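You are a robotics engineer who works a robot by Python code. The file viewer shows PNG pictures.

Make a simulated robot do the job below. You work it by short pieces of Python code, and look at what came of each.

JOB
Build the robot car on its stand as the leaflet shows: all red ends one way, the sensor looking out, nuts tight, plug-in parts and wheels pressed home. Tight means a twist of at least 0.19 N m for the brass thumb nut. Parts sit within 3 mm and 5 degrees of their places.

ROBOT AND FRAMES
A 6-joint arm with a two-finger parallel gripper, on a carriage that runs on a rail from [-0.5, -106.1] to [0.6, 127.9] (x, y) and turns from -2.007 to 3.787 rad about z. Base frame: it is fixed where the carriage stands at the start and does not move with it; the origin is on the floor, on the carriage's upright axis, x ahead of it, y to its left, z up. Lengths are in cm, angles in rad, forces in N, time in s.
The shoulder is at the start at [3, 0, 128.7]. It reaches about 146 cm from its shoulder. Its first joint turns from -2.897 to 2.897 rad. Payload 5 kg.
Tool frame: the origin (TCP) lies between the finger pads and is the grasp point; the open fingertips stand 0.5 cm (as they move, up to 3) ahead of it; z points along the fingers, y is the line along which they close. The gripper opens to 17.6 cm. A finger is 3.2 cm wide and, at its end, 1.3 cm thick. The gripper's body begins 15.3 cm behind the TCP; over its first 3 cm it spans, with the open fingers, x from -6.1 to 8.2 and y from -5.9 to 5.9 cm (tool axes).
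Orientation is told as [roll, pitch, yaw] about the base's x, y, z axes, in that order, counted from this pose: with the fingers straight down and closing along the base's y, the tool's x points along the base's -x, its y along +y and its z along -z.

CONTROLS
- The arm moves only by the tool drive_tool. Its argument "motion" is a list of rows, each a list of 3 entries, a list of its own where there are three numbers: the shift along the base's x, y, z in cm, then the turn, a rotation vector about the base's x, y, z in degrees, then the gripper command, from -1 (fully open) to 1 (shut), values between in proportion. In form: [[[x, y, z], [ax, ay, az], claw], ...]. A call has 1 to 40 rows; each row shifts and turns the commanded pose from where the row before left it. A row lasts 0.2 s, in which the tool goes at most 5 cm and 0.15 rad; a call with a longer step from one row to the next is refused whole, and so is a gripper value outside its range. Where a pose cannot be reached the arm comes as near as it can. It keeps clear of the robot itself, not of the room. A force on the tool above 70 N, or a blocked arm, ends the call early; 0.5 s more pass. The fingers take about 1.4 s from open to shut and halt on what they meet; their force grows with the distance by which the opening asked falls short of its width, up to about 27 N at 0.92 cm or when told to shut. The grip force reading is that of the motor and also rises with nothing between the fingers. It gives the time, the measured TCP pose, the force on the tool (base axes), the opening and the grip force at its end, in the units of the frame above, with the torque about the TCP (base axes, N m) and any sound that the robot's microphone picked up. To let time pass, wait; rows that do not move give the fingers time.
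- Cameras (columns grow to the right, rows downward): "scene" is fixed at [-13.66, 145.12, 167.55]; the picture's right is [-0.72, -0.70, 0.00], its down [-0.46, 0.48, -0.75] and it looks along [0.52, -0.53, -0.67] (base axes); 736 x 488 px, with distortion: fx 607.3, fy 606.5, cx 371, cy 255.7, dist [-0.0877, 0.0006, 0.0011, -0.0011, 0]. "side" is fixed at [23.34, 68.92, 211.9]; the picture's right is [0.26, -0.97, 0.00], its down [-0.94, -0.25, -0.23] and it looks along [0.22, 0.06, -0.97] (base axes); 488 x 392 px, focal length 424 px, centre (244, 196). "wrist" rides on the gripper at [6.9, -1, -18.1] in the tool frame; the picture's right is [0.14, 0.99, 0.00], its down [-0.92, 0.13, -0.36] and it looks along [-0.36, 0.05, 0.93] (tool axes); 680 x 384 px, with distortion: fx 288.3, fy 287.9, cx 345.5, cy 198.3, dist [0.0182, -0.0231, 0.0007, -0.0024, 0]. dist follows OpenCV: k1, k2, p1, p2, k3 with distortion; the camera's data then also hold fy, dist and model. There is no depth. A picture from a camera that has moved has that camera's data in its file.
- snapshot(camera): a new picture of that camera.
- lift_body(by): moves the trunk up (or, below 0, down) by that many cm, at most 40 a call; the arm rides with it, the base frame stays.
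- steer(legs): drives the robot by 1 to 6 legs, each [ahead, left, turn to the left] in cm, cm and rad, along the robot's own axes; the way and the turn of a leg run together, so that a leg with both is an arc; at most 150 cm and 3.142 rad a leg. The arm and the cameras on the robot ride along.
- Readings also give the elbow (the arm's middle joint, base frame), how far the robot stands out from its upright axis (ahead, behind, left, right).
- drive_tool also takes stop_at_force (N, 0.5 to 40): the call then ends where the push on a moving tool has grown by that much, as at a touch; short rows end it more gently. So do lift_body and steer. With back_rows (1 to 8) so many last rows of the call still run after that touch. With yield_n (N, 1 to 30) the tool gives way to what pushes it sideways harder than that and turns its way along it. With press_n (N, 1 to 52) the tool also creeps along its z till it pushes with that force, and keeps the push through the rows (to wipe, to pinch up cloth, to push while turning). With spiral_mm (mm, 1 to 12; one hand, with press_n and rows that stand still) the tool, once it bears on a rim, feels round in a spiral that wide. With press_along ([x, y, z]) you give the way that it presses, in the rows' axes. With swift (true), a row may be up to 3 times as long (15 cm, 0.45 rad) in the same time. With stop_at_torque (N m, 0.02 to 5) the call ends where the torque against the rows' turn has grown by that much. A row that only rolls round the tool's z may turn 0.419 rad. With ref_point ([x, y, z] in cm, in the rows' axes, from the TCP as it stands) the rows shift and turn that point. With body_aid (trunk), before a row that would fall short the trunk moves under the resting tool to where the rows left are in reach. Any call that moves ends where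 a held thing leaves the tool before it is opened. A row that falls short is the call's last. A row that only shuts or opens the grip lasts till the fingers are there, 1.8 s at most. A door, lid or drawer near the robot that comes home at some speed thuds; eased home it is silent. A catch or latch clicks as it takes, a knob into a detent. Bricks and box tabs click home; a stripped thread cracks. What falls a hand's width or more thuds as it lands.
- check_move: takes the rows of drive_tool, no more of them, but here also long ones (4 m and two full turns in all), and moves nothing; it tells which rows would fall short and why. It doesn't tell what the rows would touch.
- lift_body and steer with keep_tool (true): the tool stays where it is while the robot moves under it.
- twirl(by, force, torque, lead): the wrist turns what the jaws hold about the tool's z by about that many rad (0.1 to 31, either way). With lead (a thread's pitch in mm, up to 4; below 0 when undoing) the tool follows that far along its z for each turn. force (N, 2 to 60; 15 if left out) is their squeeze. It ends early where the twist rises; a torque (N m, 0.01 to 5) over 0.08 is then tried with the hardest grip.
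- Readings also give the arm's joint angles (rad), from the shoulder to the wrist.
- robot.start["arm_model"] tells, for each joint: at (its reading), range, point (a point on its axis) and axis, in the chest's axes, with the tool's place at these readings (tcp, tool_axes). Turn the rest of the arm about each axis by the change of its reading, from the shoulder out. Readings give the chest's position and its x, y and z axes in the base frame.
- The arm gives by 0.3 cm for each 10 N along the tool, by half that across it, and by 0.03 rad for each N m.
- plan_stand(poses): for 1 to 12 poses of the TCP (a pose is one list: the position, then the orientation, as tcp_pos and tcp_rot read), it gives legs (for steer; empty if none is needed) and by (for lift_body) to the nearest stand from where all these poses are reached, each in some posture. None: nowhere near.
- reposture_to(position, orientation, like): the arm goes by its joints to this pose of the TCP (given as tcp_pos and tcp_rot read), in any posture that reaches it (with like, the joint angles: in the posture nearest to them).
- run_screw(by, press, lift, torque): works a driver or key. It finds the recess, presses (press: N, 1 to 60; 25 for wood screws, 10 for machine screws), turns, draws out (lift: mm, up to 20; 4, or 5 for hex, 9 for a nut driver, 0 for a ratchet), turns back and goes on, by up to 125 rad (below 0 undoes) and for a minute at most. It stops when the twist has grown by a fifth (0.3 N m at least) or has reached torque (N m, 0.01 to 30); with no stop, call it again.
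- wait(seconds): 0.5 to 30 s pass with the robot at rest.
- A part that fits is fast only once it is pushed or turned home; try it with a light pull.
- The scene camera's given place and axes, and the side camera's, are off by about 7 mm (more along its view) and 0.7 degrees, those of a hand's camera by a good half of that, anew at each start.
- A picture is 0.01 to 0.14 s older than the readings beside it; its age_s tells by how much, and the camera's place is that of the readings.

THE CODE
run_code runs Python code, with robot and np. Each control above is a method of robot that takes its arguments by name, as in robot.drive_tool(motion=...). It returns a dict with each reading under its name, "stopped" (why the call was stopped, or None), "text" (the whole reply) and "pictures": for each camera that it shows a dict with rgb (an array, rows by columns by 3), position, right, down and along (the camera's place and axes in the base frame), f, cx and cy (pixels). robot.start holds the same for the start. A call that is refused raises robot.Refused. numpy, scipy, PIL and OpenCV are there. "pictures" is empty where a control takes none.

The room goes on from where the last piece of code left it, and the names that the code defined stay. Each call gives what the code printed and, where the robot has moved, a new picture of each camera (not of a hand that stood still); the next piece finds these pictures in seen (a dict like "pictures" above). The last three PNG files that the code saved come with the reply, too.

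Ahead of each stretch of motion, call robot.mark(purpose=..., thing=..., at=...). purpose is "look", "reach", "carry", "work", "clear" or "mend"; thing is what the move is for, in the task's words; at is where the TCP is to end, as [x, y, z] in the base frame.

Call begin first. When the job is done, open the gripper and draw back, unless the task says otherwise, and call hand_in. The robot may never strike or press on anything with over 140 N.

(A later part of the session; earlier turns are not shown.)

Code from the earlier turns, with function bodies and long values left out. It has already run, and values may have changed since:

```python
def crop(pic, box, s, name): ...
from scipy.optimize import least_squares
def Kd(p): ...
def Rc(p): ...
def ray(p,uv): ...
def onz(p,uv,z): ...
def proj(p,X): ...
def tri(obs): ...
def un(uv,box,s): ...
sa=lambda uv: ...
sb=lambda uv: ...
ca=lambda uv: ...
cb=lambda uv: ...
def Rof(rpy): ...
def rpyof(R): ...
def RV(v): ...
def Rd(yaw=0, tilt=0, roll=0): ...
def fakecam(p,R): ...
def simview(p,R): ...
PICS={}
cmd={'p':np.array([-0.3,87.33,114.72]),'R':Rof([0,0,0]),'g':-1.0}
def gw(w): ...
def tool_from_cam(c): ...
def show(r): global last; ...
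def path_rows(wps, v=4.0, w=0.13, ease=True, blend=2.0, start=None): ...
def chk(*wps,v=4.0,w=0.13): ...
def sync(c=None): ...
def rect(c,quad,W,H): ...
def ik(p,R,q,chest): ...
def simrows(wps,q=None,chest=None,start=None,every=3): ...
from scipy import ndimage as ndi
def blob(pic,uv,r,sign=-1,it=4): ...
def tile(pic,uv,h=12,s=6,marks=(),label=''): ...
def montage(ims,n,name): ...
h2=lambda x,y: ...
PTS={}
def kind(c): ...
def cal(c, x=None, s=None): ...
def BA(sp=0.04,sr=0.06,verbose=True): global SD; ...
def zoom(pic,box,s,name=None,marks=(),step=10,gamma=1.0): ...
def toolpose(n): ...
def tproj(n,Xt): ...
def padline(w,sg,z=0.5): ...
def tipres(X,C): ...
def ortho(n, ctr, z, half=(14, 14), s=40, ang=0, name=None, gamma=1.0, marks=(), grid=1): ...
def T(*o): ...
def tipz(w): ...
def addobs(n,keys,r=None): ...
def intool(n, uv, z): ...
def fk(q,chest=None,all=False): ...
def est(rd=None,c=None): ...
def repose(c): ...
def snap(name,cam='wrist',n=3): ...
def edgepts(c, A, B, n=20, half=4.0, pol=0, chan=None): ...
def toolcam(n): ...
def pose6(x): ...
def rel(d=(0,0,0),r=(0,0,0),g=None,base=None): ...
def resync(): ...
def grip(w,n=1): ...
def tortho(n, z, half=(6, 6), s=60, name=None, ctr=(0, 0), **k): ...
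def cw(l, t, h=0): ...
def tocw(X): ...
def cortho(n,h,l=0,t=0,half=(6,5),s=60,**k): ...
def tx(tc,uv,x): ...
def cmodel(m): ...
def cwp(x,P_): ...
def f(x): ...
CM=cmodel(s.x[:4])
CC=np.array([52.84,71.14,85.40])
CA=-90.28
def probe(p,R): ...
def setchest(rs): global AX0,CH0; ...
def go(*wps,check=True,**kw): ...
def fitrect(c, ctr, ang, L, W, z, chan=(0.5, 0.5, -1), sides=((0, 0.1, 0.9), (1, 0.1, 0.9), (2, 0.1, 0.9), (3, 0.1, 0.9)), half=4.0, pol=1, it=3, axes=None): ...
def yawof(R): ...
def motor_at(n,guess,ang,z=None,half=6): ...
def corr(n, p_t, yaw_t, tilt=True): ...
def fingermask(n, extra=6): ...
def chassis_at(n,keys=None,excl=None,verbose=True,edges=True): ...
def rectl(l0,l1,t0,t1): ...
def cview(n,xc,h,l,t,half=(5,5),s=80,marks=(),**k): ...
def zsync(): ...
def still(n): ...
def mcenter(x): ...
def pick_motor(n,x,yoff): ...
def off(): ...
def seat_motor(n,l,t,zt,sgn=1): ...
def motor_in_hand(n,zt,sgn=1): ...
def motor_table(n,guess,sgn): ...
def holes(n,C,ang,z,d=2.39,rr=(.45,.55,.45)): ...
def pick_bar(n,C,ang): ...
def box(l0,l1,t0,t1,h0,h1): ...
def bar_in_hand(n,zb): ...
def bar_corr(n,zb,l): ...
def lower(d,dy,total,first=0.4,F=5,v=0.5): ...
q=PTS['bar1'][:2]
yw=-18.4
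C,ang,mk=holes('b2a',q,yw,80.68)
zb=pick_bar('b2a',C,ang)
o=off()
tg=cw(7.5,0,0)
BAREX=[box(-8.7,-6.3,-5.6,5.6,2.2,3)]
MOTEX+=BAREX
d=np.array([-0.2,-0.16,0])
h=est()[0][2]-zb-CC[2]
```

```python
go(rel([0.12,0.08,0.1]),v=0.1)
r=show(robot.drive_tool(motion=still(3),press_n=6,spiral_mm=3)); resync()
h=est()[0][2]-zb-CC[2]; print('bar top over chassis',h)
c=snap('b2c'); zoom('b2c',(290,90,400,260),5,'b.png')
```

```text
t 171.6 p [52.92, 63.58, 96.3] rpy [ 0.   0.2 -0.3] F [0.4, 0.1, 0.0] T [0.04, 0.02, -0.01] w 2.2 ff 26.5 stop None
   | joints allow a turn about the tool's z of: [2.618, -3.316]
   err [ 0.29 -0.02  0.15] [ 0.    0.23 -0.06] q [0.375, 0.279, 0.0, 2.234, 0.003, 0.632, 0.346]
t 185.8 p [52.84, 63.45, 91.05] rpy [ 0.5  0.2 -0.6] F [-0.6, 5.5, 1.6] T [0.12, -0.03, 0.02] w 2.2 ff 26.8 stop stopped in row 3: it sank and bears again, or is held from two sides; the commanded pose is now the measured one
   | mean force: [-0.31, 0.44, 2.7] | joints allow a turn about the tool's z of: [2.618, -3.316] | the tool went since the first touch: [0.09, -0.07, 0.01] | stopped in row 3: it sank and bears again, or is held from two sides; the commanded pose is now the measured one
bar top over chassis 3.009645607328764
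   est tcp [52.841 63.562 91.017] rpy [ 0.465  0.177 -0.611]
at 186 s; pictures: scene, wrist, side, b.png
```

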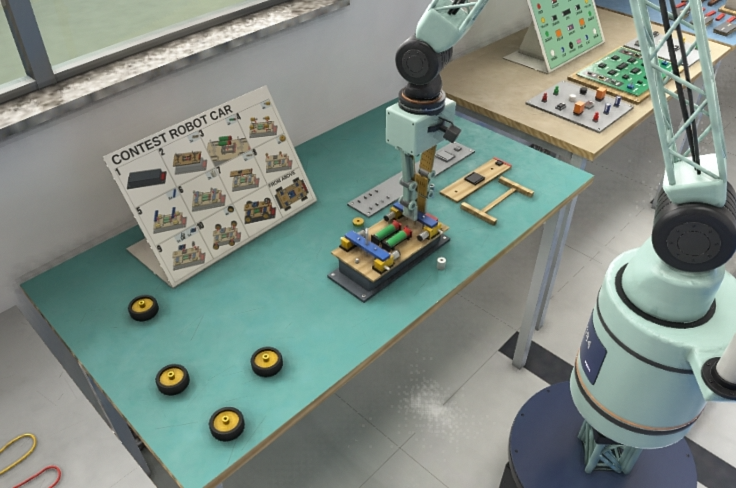

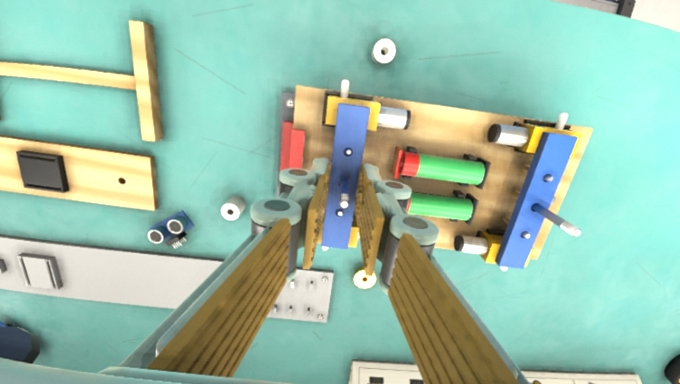

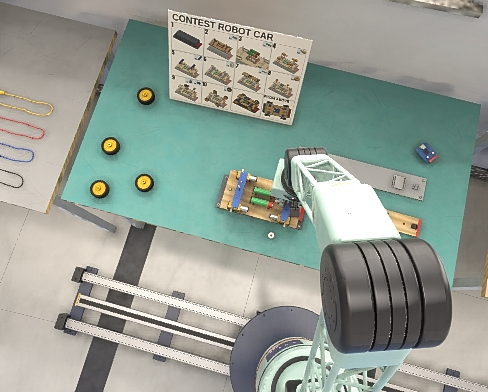

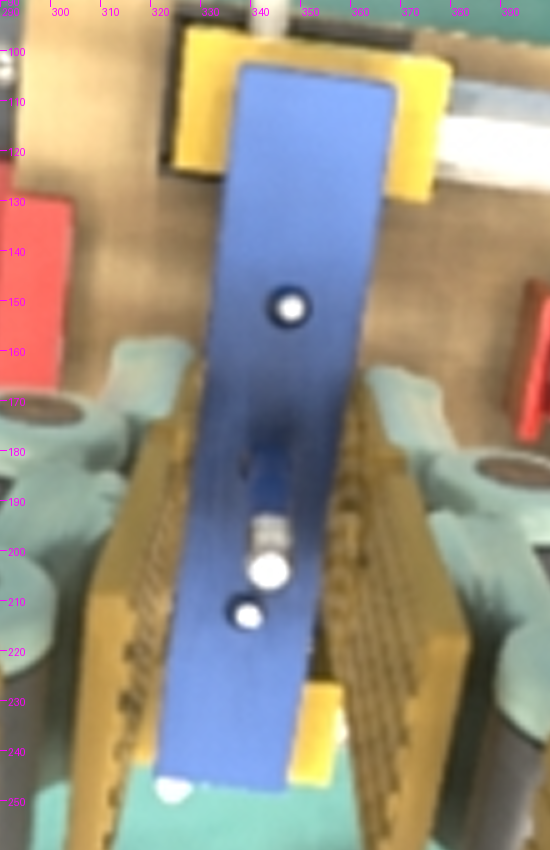

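```python
robot.mark(purpose='clear',thing='second clamp bar',at=[48,63.7,93.5])
grip(3.6)
q=PTS['sp2'][:2]; yw=0
robot.mark(purpose='reach',thing='first spacer',at=[*q.round(2),83.7])
go(rel([-0.2,0.1,1.8]),([48,63.8,93.3],None,gw(3.8)),([43.2,65.6,91.5],Rd(yw),None),([*q,86.8],Rd(yw),None),v=3.2,hold=1)
c=snap('s1a')
def fitcirc(c,ctr,r,z,chan=None,pol=1,half=4,arcs=((0,360),),n=36,it=3,wr=.3):
    x=np.array([ctr[0],ctr[1],r],float); I=c['rgb'].astype(float); I=I.mean(2) if chan is None else I@np.array(chan,float)
    an=np.radians(np.concatenate([np.arange(a,b,360/n) for a,b in arcs]))
    pts=lambda y,a:np.c_[y[0]+y[2]*np.cos(a),y[1]+y[2]*np.sin(a),np.full(len(a),z)]
    for k in range(it):
        U=proj(c,pts(x,an)); U2=proj(c,pts(x,an+1e-3)); uc=proj(c,[x[0],x[1],z])[0]; E=[]
        for a,u,u2 in zip(an,U,U2):
            d=(u2-u)/np.linalg.norm(u2-u); nn=np.array([-d[1],d[0]]); nn*=np.sign(nn@(uc-u)); h_=half if k==0 else min(half,2.2)
            s=np.arange(-h_,h_+.01,.1); pr=ndi.map_coordinates(I,[u[1]+s*nn[1],u[0]+s*nn[0]],order=1); g=ndi.gaussian_filter1d(pr,6,order=1); g=np.abs(g) if pol==0 else g*pol; i=np.argmax(g)
            if 0<i<len(s)-1: E.append((a,u+s[i]*nn,nn))
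        A=np.array([e[0] for e in E]);UU=np.array([e[1] for e in E]);NN=np.array([e[2] for e in E])
        s=least_squares(lambda y:np.r_[((proj(c,pts(y,A))-UU)*NN).sum(1),(y[2]-r)/wr],x,loss='soft_l1',f_scale=.3); x=s.x
    return x,round(float(np.sqrt((s.fun**2).mean())),2),pts(x,np.linspace(0,2*np.pi,40))
def hole_at(n,q,z,r=.55):
    c=cal(n); X=np.array([q[0],q[1],z]); b=blob(PICS[n],proj(c,X)[0],r*288/np.linalg.norm(X-c['position']),-1); return onz(c,b,z),b
X,b=hole_at('s1a',q,82.1); x,e,Q=fitcirc(cal('s1a'),X,1.0,82.1); print(X,x,e)
zoom('s1a',(300,130,390,220),7,'b.png',marks=[(b,'red'),(proj(cal('s1a'),Q),'red')])
```

```text
t 186.9 p [52.83, 63.47, 91.06] rpy [ 0.5  0.2 -0.6] F [0.2, -0.7, 0.8] T [0.04, 0.0, -0.06] w 3.61 ff 0.1 stop None
   | mean force: [-0.11, 0.37, 0.18] | joints allow a turn about the tool's z of: [2.618, -3.316]
t 188.8 p [42.81, 65.81, 86.78] rpy [-0.2 -0.1 -0.1] F [0.4, -0.4, 0.9] T [-0.01, -0.02, -0.02] w 3.8 ff 0.2 stop None
   | joints allow a turn about the tool's z of: [2.443, -3.491]
   err [-0.19  0.01 -0.02] [-0.23 -0.06 -0.11] q [0.251, 0.346, 0.0, 2.478, -0.019, 0.319, 0.485]
   est tcp [42.919 65.828 86.733] rpy [-0.312 -0.087 -0.169]
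[42.974 65.889 82.1  ] [42.939 65.856  0.907] 0.18
at 189 s; pictures: scene, wrist, side, b.png
```

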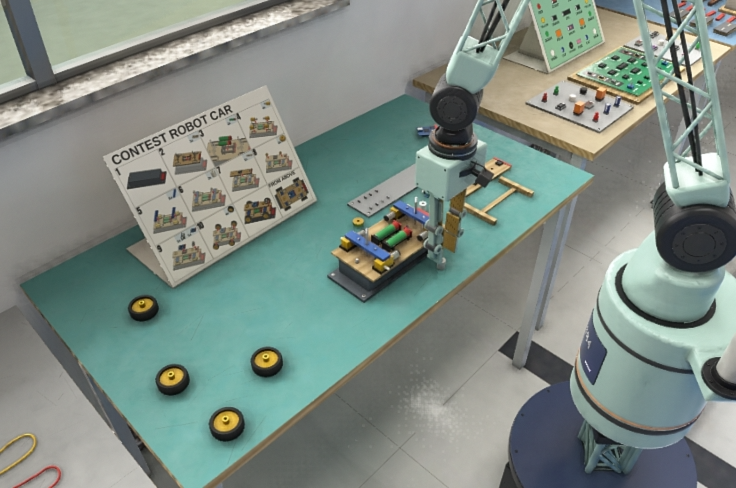

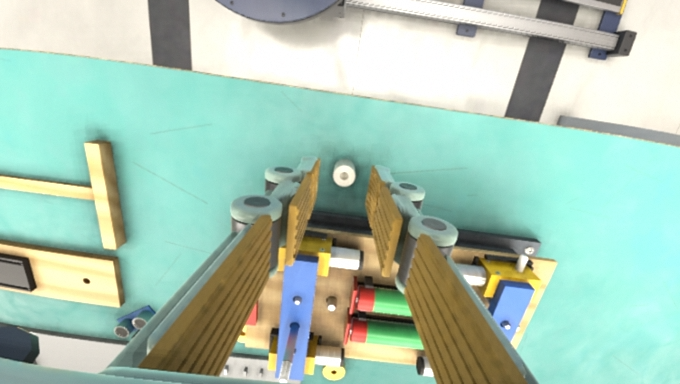

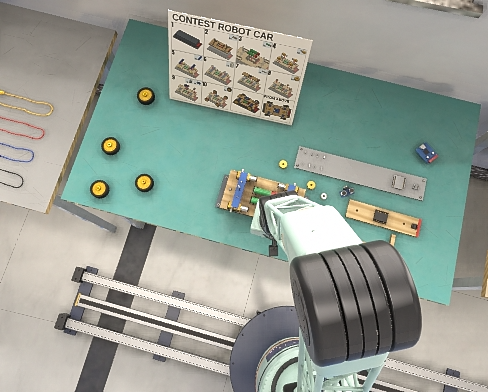

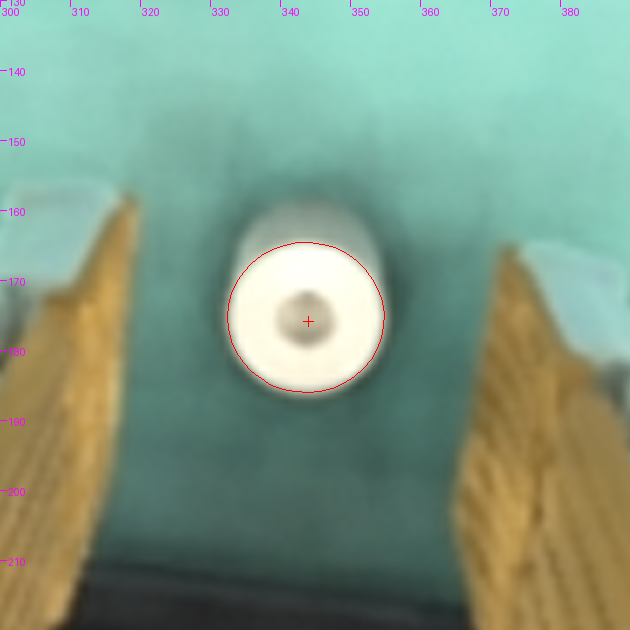

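```python
def go2(fast,slow,v=4.0,w=0.13,vs=0.35,hold=1,**kw):
    r1,e1=path_rows(fast,v,w); r2,e2=path_rows(slow,vs,0.03,False,start=e1); rows=r1+r2+[[[0,0,0],[0,0,0],e2['g']]]*hold
    assert len(rows)<=40,len(rows)
    t=robot.check_move(motion=rows)['text']; assert t.startswith('every row'),t
    r=show(robot.drive_tool(motion=rows,**kw)); cmd.update(e2); print('   err',np.round(est()[0]-cmd['p'],2),'q',r['joint angles']); return r
def pick_round(n,x,ztcp,wsq,wok,ztop):
    p,R=toolpose(n); pc=cmd['p']+np.array([x[0],x[1],ztcp])-p
    go((pc+[0,0,1.2],None,None),(pc,None,None),v=1.2)
    grip(wsq); assert wok[0]<last['width']<wok[1]; return est()[0][2]-ztop
zs=pick_round('s1a',x,83.75,0.8,(1.6,2.0),82.1); o=off(); print(zs,o)
tg=cw(-7.5,0,0)
robot.mark(purpose='carry',thing='first spacer onto the rear rod',at=[*tg[:2].round(2),92.2])
go2([rel([0,0,7]),([46,71,97.5],Rd(0),None),([tg[0]+o[0],tg[1]+o[1],98.1],Rd(0),None)],[([tg[0]+o[0],tg[1]+o[1],97.0+o[2]],None,None)],v=3.5)
c=snap('s1b'); MOTEX+=[box(6.3,8.7,-5.6,5.6,2.2,3)]
def round_corr(n,zs,r,l,chan=None,arcs=((-50,50),(130,230))):
    p,R=toolpose(n); q=p+R@[0,0,zs]; yw=yawof(R)
    x,e,Q=fitcirc(cal(n),q,r,q[2],chan=chan,arcs=[(a+yw,b+yw) for a,b in arcs],wr=.05); xc=chassis_at(n,excl=MOTEX+[Q])
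    d=np.r_[cwp(xc,[l,0,0])[0][:2]-x[:2],0]; print('   held',x,e,'in tool',R.T@(np.r_[x[:2],q[2]]-p),'corr',d)
    zoom(n,(290,110,400,230),6,'b.png',marks=[(proj(cal(n),Q),'red'),(proj(cal(n),cwp(xc,[[l,0,3],[l,0,7.2]])),'yellow'),(proj(cal(n),cwp(xc,[l,-2.39,3.33])),'red'),(proj(cal(n),cwp(xc,[l,2.39,3.33])),'red')]); return d
d=round_corr('s1b',zs,.9,-7.5)
```

```text
t 190.0 p [42.93, 65.92, 83.83] rpy [-0.2 -0.1 -0.1] F [0.9, 0.9, -0.4] T [-0.04, 0.09, 0.0] w 3.8 ff 0.1 stop None
   | joints allow a turn about the tool's z of: [2.443, -3.491]
   err [-0.09  0.09  0.01] [-0.23 -0.06 -0.11] q [0.251, 0.405, 0.0, 2.496, -0.019, 0.243, 0.485]
t 190.7 p [43.03, 65.94, 83.83] rpy [-0.2 -0.1 -0.1] F [0.0, -0.2, -1.0] T [-0.01, 0.05, 0.01] w 1.79 ff 23.9 stop None
   | mean force: [-0.11, 0.2, -0.08] | joints allow a turn about the tool's z of: [2.443, -3.491]
1.7434343064645788 [ 0.018 -0.066 -0.027]
t 193.7 p [52.6, 78.52, 97.02] rpy [-0.2 -0.1 -0.1] F [-0.7, 0.8, -0.3] T [0.03, -0.03, 0.02] w 1.79 ff 23.4 stop None
   | joints allow a turn about the tool's z of: [2.443, -3.491]
   err [-0.23 -0.01  0.01] q [0.134, 0.347, 0.0, 2.093, -0.007, 0.705, 0.588]
   est tcp [52.689 78.558 96.987] rpy [-0.304 -0.01  -0.073]
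   chassis [ 52.78   71.159 -90.437] [] 16 rms 0.2
   held [52.659 78.539  0.868] 0.46 in tool [ 0.03  -0.01   1.743] corr [0.178 0.12  0.   ]
at 194 s; pictures: scene, wrist, side, b.png
```

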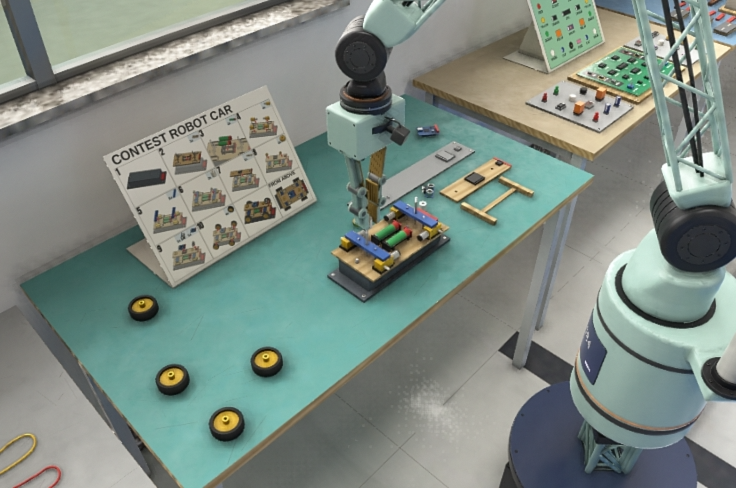

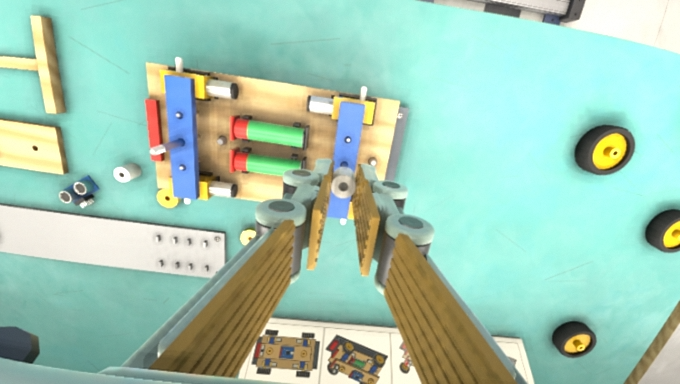

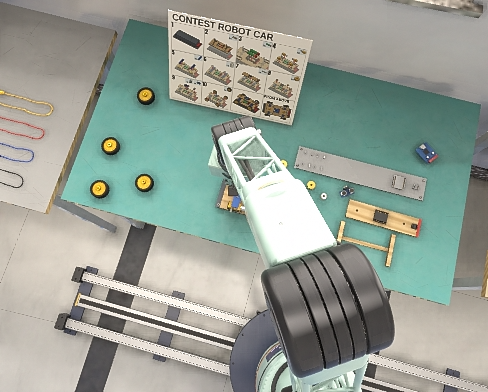

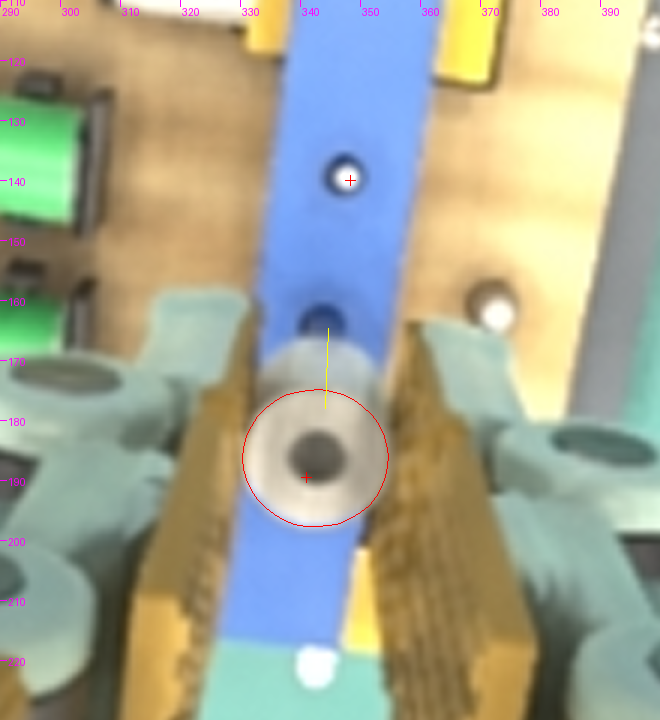

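```python
def thread_on(d,ztop_tool,h_seat,total,F=5,spiral=2.5):
    lower(d,0,total,first=0.25,F=F)
    h=est()[0][2]-ztop_tool-CC[2]; print('   top over chassis',round(h,2))
    if h>h_seat+.35:
        show(robot.drive_tool(motion=still(3),press_n=6,spiral_mm=spiral)); h=est()[0][2]-ztop_tool-CC[2]; print('   top over chassis',round(h,2))
    resync(); return h
h=thread_on([0.13,0.08,0],zs,5.15,5.4)
c=snap('s1c'); zoom('s1c',(290,110,400,230),5,'b.png')
```

```text
t 196.7 p [53.01, 78.73, 92.36] rpy [-0.2 -0.1 -0.1] F [-0.4, 0.0, 0.8] T [0.01, 0.03, -0.02] w 1.79 ff 23.4 stop stopped in row 13: the force on the tool changed by as much as was asked; the commanded pose now lies on the row's line, as far along as the tool got
   | joints allow a turn about the tool's z of: [2.443, -3.491] | stopped in row 13: the force on the tool changed by as much as was asked; the commanded pose now lies on the row's line, as far along as the tool got
   err [-0.01  0.08  0.79] [-0.23 -0.06 -0.11] q [0.136, 0.405, 0.0, 2.128, -0.007, 0.613, 0.59]
   top over chassis 5.21
   est tcp [52.947 78.645 92.354] rpy [-0.306  0.014 -0.19 ]
at 197 s; pictures: scene, wrist, side, b.png
```

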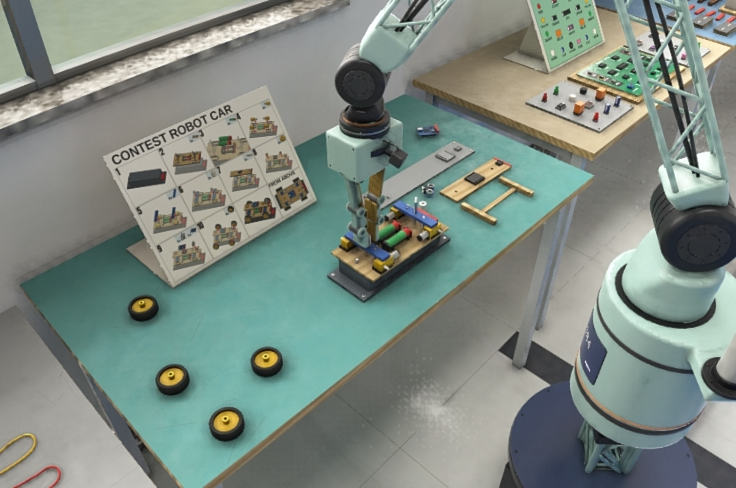

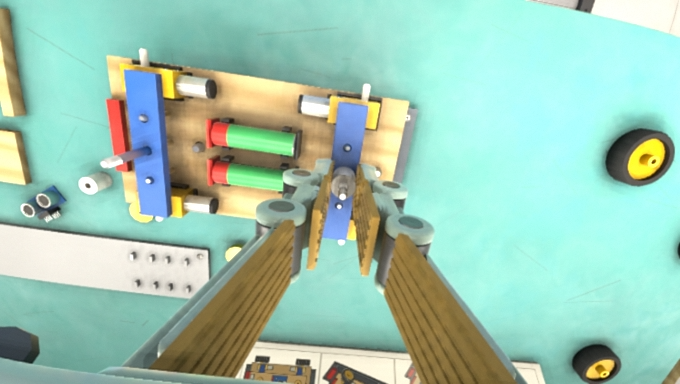

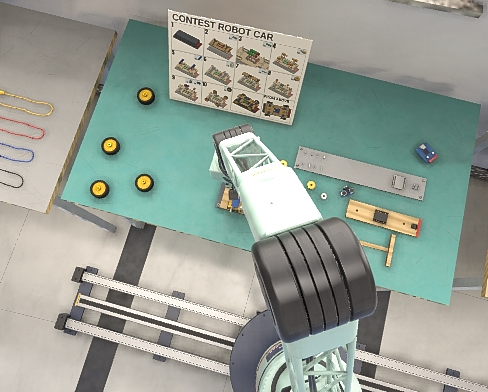

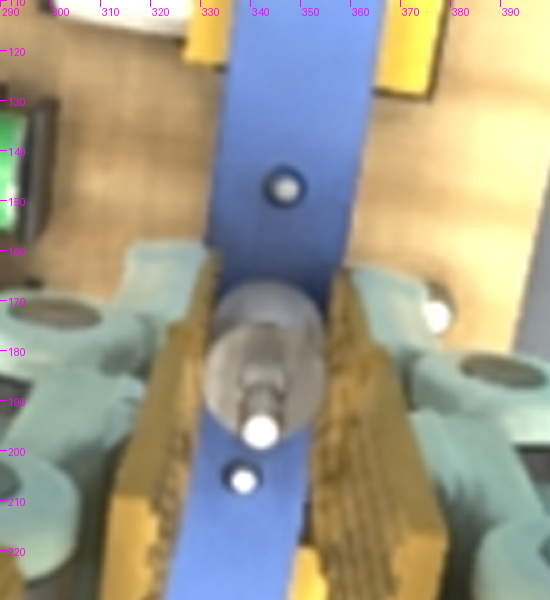

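```python
robot.mark(purpose='clear',thing='first spacer',at=[57.5,78.6,94.5])
grip(3.4)
q=PTS['sp1'][:2]; yw=0
robot.mark(purpose='reach',thing='second spacer',at=[*q.round(2),83.7])
go(rel([0.4,0,1.5]),([57.5,78.4,94.5],None,None),([59.2,56,93.5],Rd(yw),None),([*q,90],Rd(yw),None),([*q,86.8],Rd(yw),None),v=3.8,hold=1)
c=snap('s2a')
X,b=hole_at('s2a',q,82.1); x,e,Q=fitcirc(cal('s2a'),X,.9,82.1); print(X,x,e)
zoom('s2a',(300,130,390,220),4,'b.png',marks=[(b,'red'),(proj(cal('s2a'),Q),'red')])
```

```text
t 197.5 p [52.98, 78.59, 92.4] rpy [-0.2 -0.1 -0.1] F [0.3, -0.2, -0.2] T [-0.02, -0.02, -0.02] w 3.4 ff 0.0 stop None
   | mean force: [-0.01, -0.06, 0.22] | joints allow a turn about the tool's z of: [2.443, -3.491]
t 200.4 p [59.39, 52.79, 86.82] rpy [0.  0.1 0.4] F [0.1, 0.0, 0.6] T [0.01, -0.01, -0.02] w 3.4 ff 0.1 stop None
   | joints allow a turn about the tool's z of: [2.793, -3.142]
   err [ 0.09 -0.1   0.02] [-0.    0.06  0.4 ] q [0.593, 0.452, 0.0, 2.227, 0.003, 0.464, 0.113]
   est tcp [59.424 52.827 86.824] rpy [0.047 0.097 0.377]
[59.298 52.917 82.1  ] [59.298 52.916  0.929] 0.18
at 200 s; pictures: scene, wrist, side, b.png
```

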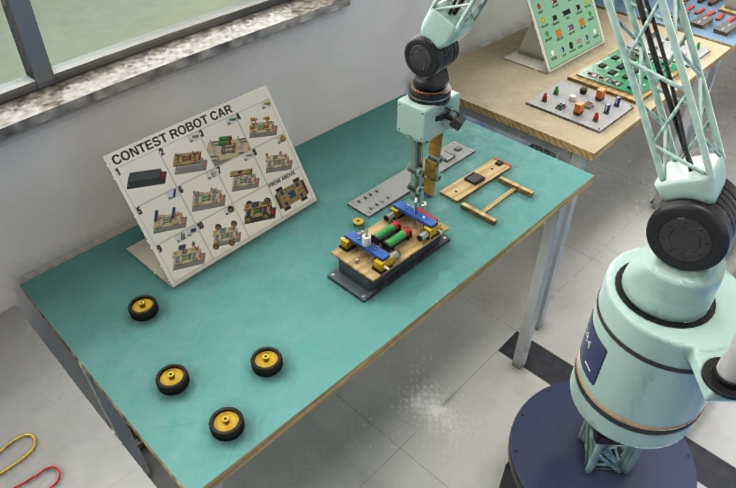

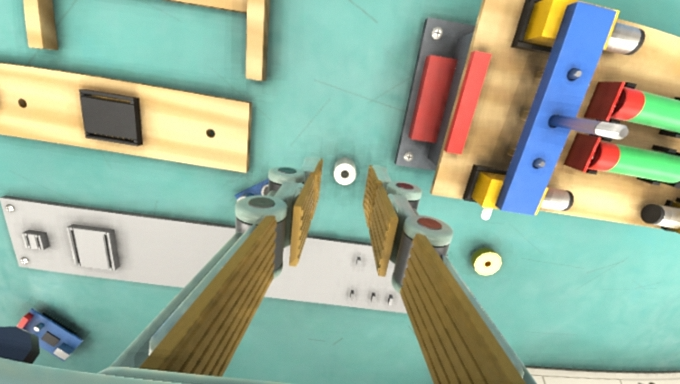

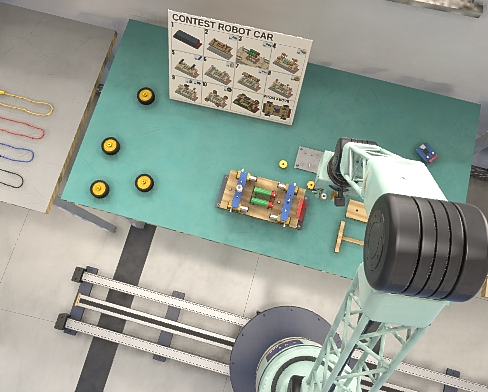

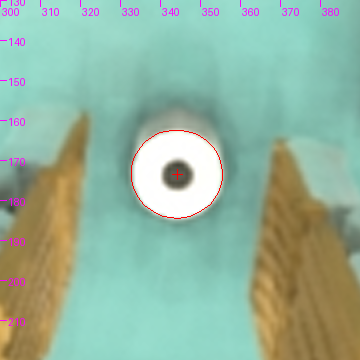

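```python
zs=pick_round('s2a',x,83.75,0.8,(1.6,2.0),82.1); o=off(); print(zs,o)
tg=cw(7.5,0,0)
robot.mark(purpose='carry',thing='second spacer onto the front rod',at=[*tg[:2].round(2),92.2])
go2([rel([0,0,7]),([56.5,57.5,97.7],Rd(0),None),([tg[0]+o[0],tg[1]+o[1],98.1],Rd(0),None)],[([tg[0]+o[0],tg[1]+o[1],97.0+o[2]],None,None)],v=3.5)
c=snap('s2b'); d=round_corr('s2b',zs,.9,7.5)
```

```text
t 201.9 p [59.26, 52.96, 83.57] rpy [0.1 0.1 0.3] F [0.1, 0.9, 0.2] T [0.03, 0.01, 0.03] w 3.4 ff 0.1 stop None
   | joints allow a turn about the tool's z of: [2.793, -3.142]
   err [ 0.09 -0.02 -0.16] [0.11 0.11 0.29] q [0.59, 0.499, 0.0, 2.248, 0.0, 0.398, 0.12]
t 202.6 p [59.26, 52.97, 83.57] rpy [0.1 0.1 0.3] F [0.0, 0.7, 0.8] T [-0.02, 0.01, -0.02] w 1.78 ff 23.5 stop None
   | mean force: [-0.18, -0.02, 0.02] | joints allow a turn about the tool's z of: [2.793, -3.142]
1.5121327652821464 [-0.086  0.046  0.114]
t 205.5 p [52.83, 63.69, 97.09] rpy [0.1 0.1 0.3] F [0.3, -1.3, -0.9] T [-0.01, 0.01, 0.01] w 1.78 ff 23.5 stop None
   | joints allow a turn about the tool's z of: [2.618, -3.316]
   err [ 0.1  -0.03 -0.08] q [0.374, 0.269, 0.0, 2.227, 0.0, 0.648, 0.335]
   est tcp [52.838 63.631 97.014] rpy [-0.021  0.094  0.37 ]
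   chassis [ 52.84   71.113 -90.443] [] 21 rms 0.22
   held [52.911 63.627  0.87 ] 0.48 in tool [-0.076 -0.004  1.512] corr [-0.13  -0.014  0.   ]
at 205 s; pictures: scene, wrist, side, b.png
```

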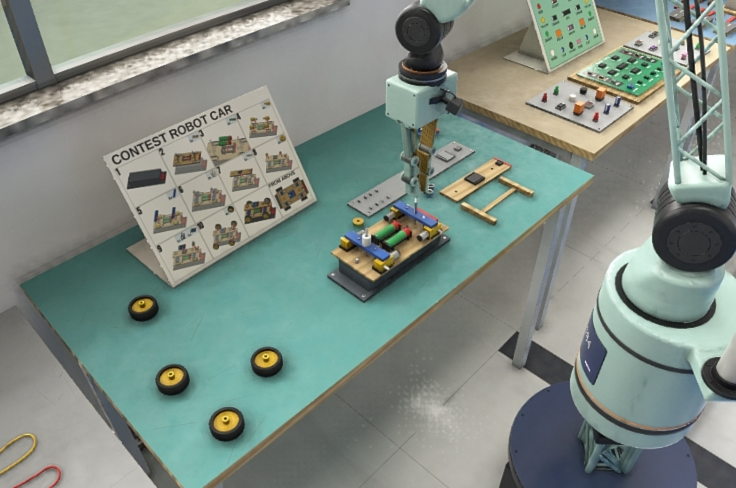

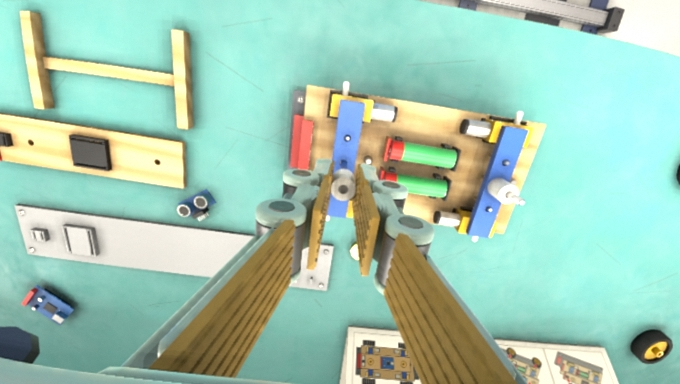

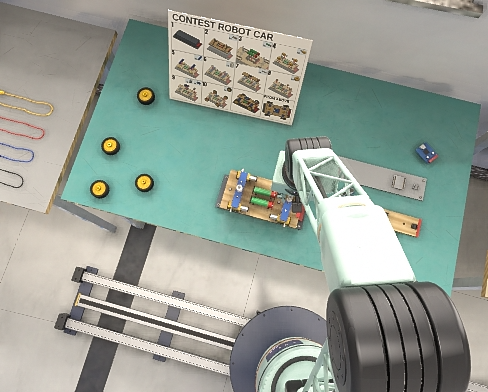

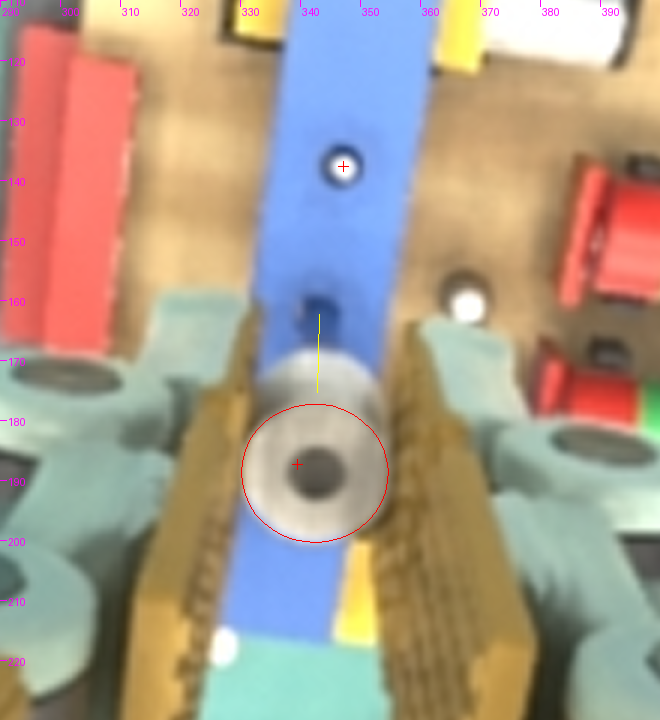

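```python
h=thread_on([-0.09,-0.01,0],zs,5.15,5.6)
c=snap('s2c'); zoom('s2c',(290,110,400,230),4,'b.png')
ortho('s2a',(58.2,33),80.63,(13,5),50,ang=-90,name='a.png',gamma=1.3)
s=snap('sc7','scene',3); zoom('sc7',(405,115,545,230),8,'c.png')
```

```text
t 208.5 p [52.66, 63.67, 92.09] rpy [0.1 0.1 0.3] F [-0.8, -0.5, 1.9] T [0.0, 0.0, 0.0] w 1.78 ff 23.7 stop stopped in row 13: the force on the tool changed by as much as was asked; the commanded pose now lies on the row's line, as far along as the tool got
   | joints allow a turn about the tool's z of: [2.618, -3.316] | stopped in row 13: the force on the tool changed by as much as was asked; the commanded pose now lies on the row's line, as far along as the tool got
   err [ 0.03 -0.01  0.58] [0.11 0.11 0.29] q [0.372, 0.333, 0.0, 2.274, 0.0, 0.538, 0.337]
   top over chassis 5.24
   est tcp [52.629 63.693 92.144] rpy [-0.02   0.138  0.377]
at 208 s; pictures: scene, wrist, side, b.png, a.png, c.png
```

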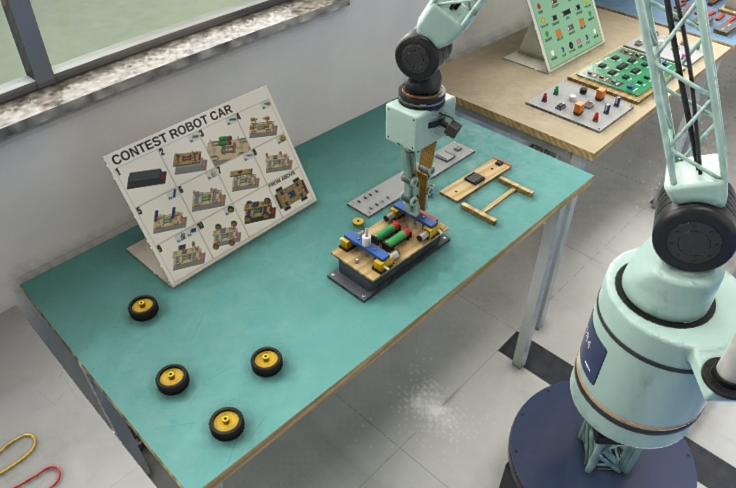

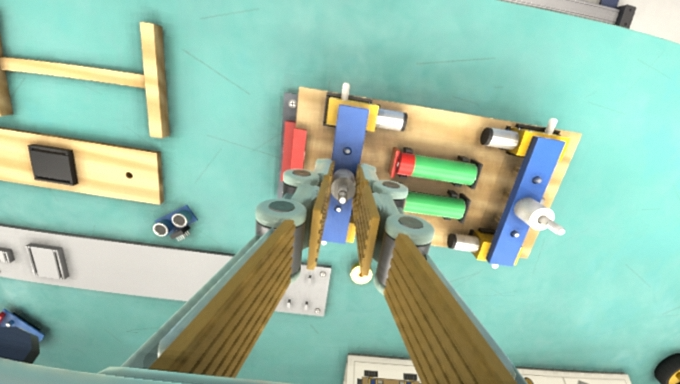

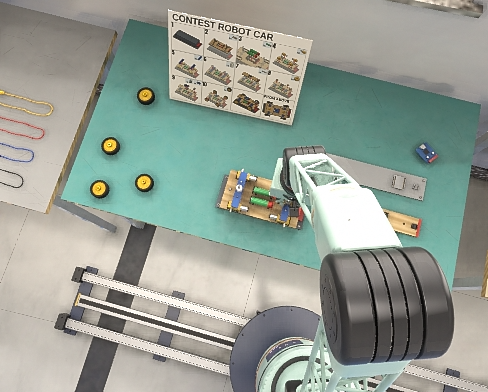

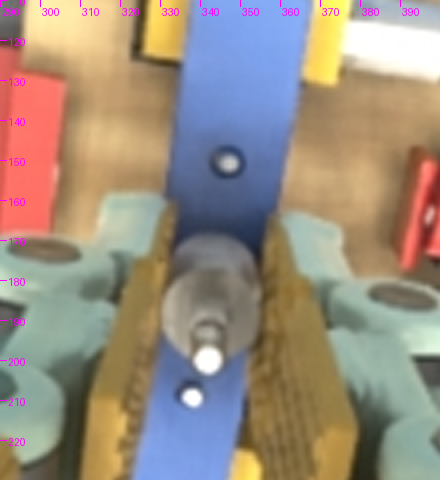

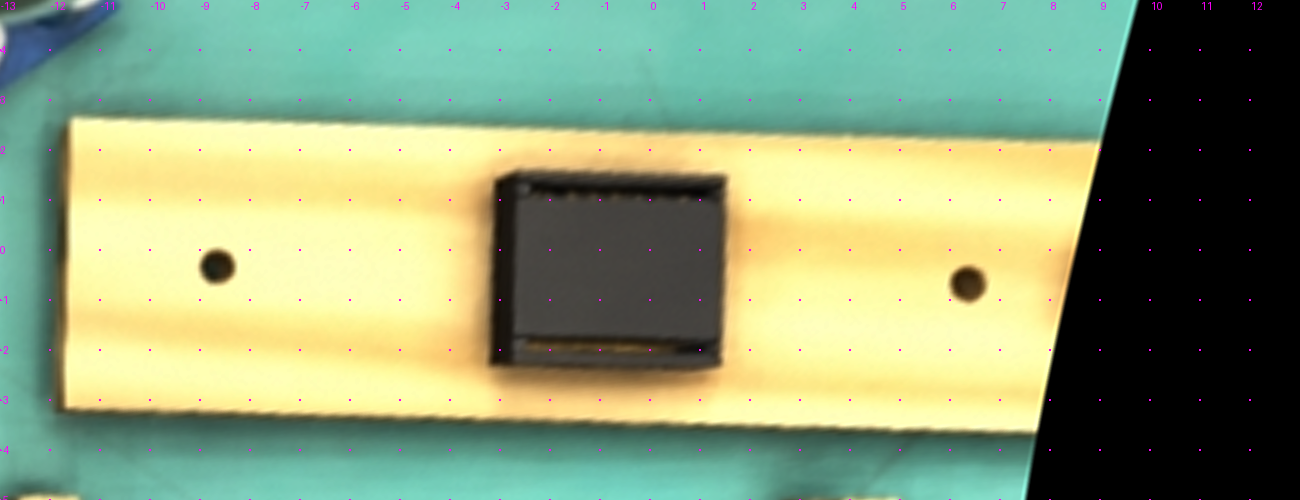

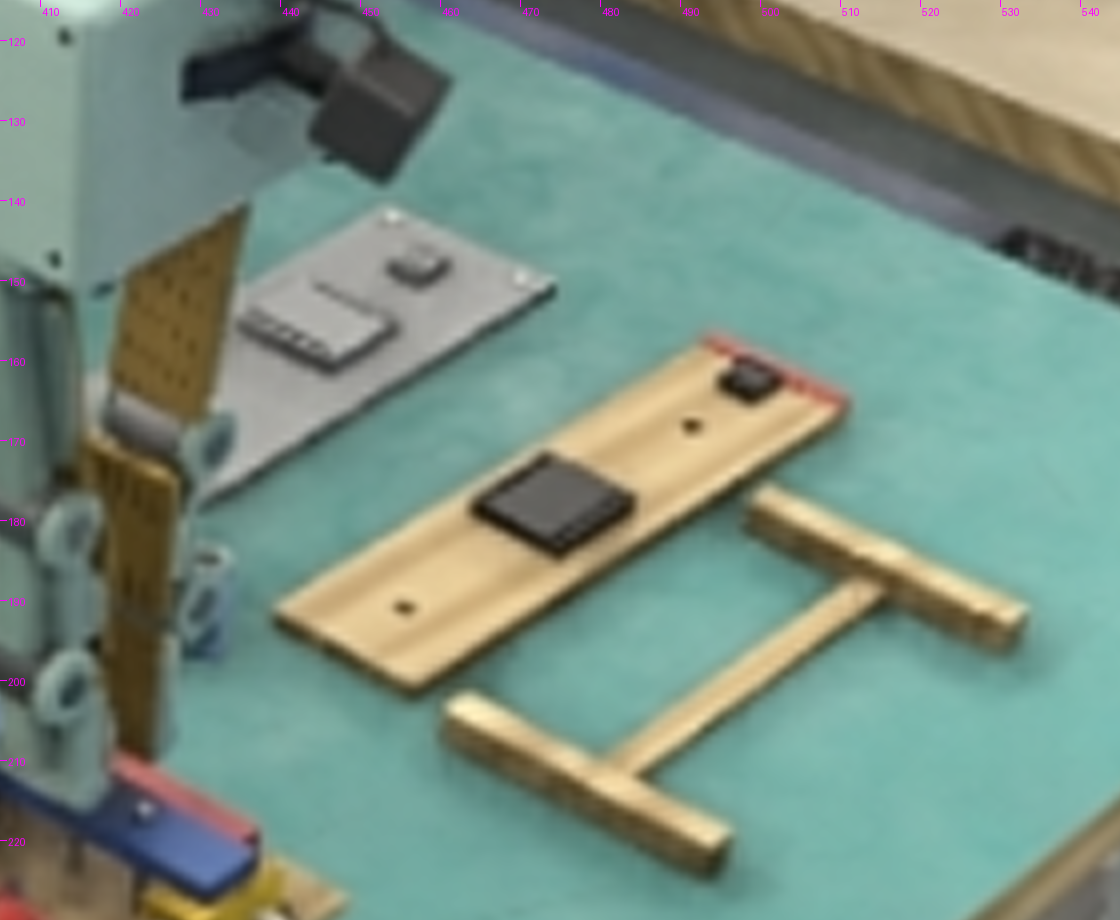

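```python
robot.mark(purpose='clear',thing='second spacer',at=[57.5,63.6,94.5])
grip(3.4)
q=np.array([57.70,34.14]); yw=88.63
robot.mark(purpose='reach',thing='upper deck',at=[*q.round(2),83.07])
go(rel([0.4,0,1.8]),([57,63.3,95.2],None,None),([57.7,50,93],Rd(40),gw(7.0)),([*q,89.5],Rd(yw),None),([*q,86.0],Rd(yw),None),v=3.8,hold=1)
c=snap('d0')
A,b1=hole_at('d0',(57.52,26.63),80.63); B,b2=hole_at('d0',(57.88,41.65),80.63); print(A,B,np.linalg.norm(A-B))
p,R=toolpose('d0'); tortho('d0',p[2]-80.63,half=(13,5),s=50,name='a.png',gamma=1.3)
zoom('d0',(320,0,420,100),10,'b.png',gamma=.6)
```

```text
t 209.2 p [52.71, 63.67, 92.1] rpy [0.1 0.1 0.3] F [-0.5, 0.3, 0.5] T [-0.03, -0.01, -0.02] w 3.4 ff 0.2 stop None
   | mean force: [0.14, -0.05, -0.06] | joints allow a turn about the tool's z of: [2.618, -3.316]
t 213.0 p [57.87, 34.07, 86.04] rpy [ 0.2 -0.3 88.5] F [0.3, 0.1, -0.2] T [0.0, 0.0, -0.04] w 6.96 ff 0.0 stop None
   | joints allow a turn about the tool's z of: [4.712, -1.222]
   err [ 0.17 -0.07  0.04] [ 0.29  0.16 -0.16] q [0.925, 0.457, 0.0, 2.244, 0.01, 0.445, -1.763]
   est tcp [57.915 34.084 86.082] rpy [ 0.185 -0.291 88.482]
[57.496 26.636 80.63 ] [57.86  41.604 80.63 ] 14.973205590667021
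at 213 s; pictures: scene, wrist, side, a.png, b.png
```

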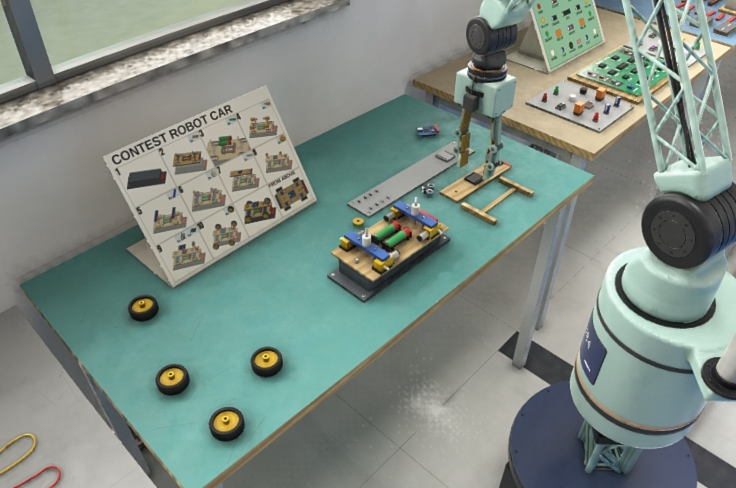

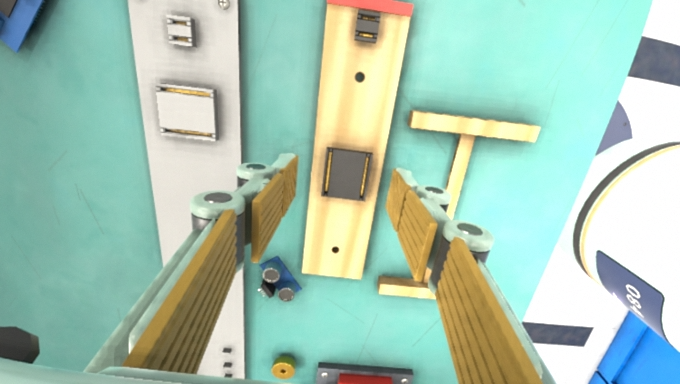

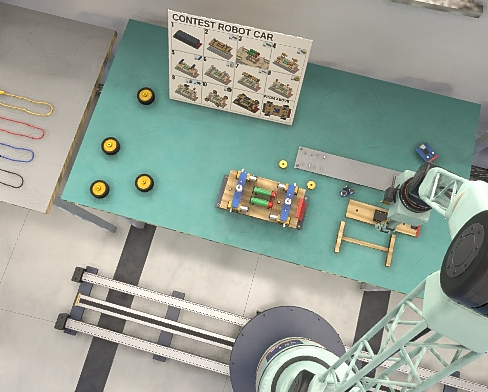

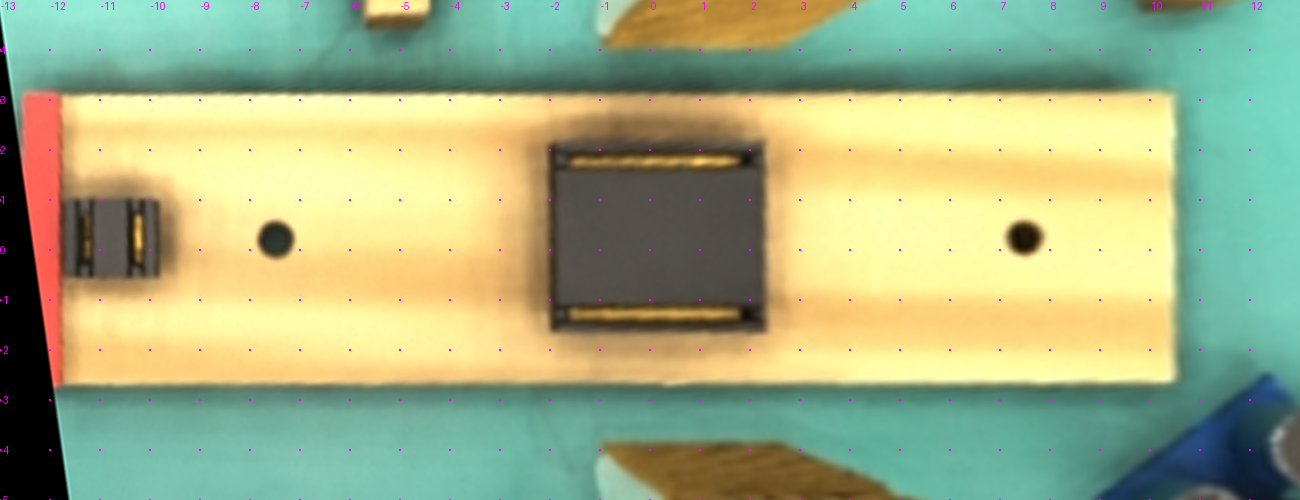

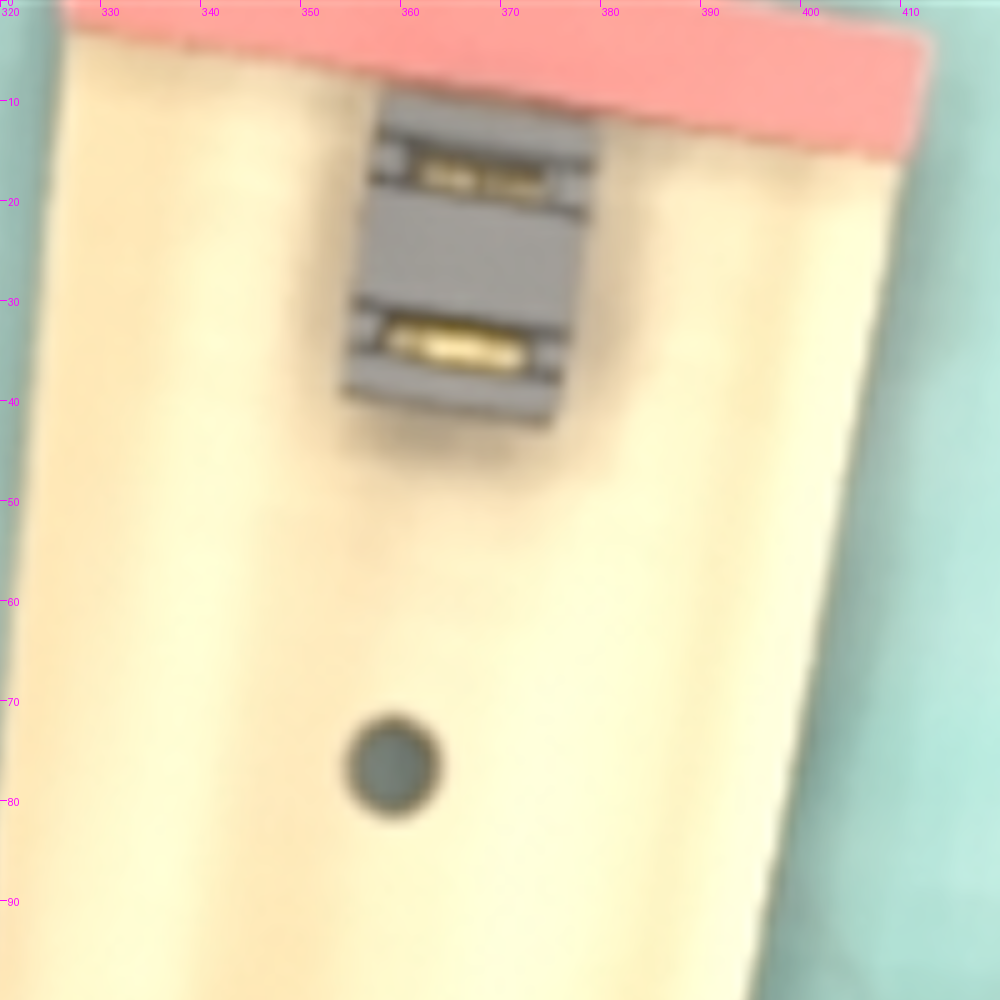

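```python
Cd=(A+B)/2; ang=np.degrees(np.arctan2(*(B-A)[1::-1]))
pc,Rc_=corr('d0',[Cd[0],Cd[1],83.08],ang,tilt=False)
go((pc+[0,0,1.4],Rc_,None),(pc,Rc_,None),v=1.0,stop_at_force=6)
if last['stopped']: zsync(); go(rel([0,0,.12]))
grip(4.6); assert 5.5<last['width']<6.1
zd=est()[0][2]-80.63; o=off(); print(zd,o)
c=snap('d1')
tg=cw(0,0,0)
robot.mark(purpose='carry',thing='upper deck onto the rods',at=[*tg[:2].round(2),93.8])
go2([rel([0,0,4]),([56,44,97.2],None,None),([tg[0]+o[0],tg[1]+o[1]-1,97.6],Rd(89.6),None),([tg[0]+o[0],tg[1]+o[1],97.2],Rd(89.6),None)],[([tg[0]+o[0],tg[1]+o[1],96.3+o[2]],None,None)],v=3.8)
c=snap('d2')
zoom('d2',(250,0,450,300),4,'b.png',marks=[(proj(cal('d2'),cw(*CM[k])),'red') for k in('rodF','rodR')])
```

```text
t 214.8 p [57.6, 34.01, 83.04] rpy [ 0.2 -0.3 88.4] F [1.0, 0.4, -0.4] T [0.01, 0.09, -0.03] w 6.96 ff 0.2 stop None
   | joints allow a turn about the tool's z of: [4.712, -1.222]
   err [ 0.14 -0.17  0.04] [ 0.29  0.16 -0.41] q [0.927, 0.503, 0.0, 2.269, 0.01, 0.375, -1.765]
t 215.6 p [57.58, 34.01, 83.05] rpy [ 0.2 -0.3 88.4] F [0.3, 0.1, -0.4] T [0.03, -0.04, 0.01] w 5.81 ff 26.9 stop None
   | mean force: [-0.01, 0.14, 0.16] | joints allow a turn about the tool's z of: [4.712, -1.222]
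2.356186098988772 [-0.08   0.135  0.012]
   est tcp [57.506 34.067 82.983] rpy [ 0.223 -0.278 88.424]
t 219.3 p [52.84, 71.18, 96.34] rpy [ 0.3 -0.3 89.3] F [0.6, -0.4, 0.0] T [0.03, 0.02, 0.0] w 5.81 ff 26.6 stop None
   | joints allow a turn about the tool's z of: [4.014, -1.92]
   err [ 0.1  -0.08  0.05] q [0.251, 0.312, 0.0, 2.173, 0.009, 0.658, -1.101]
   est tcp [52.862 71.212 96.357] rpy [ 0.226 -0.274 89.296]
at 219 s; pictures: scene, wrist, side, b.png
```

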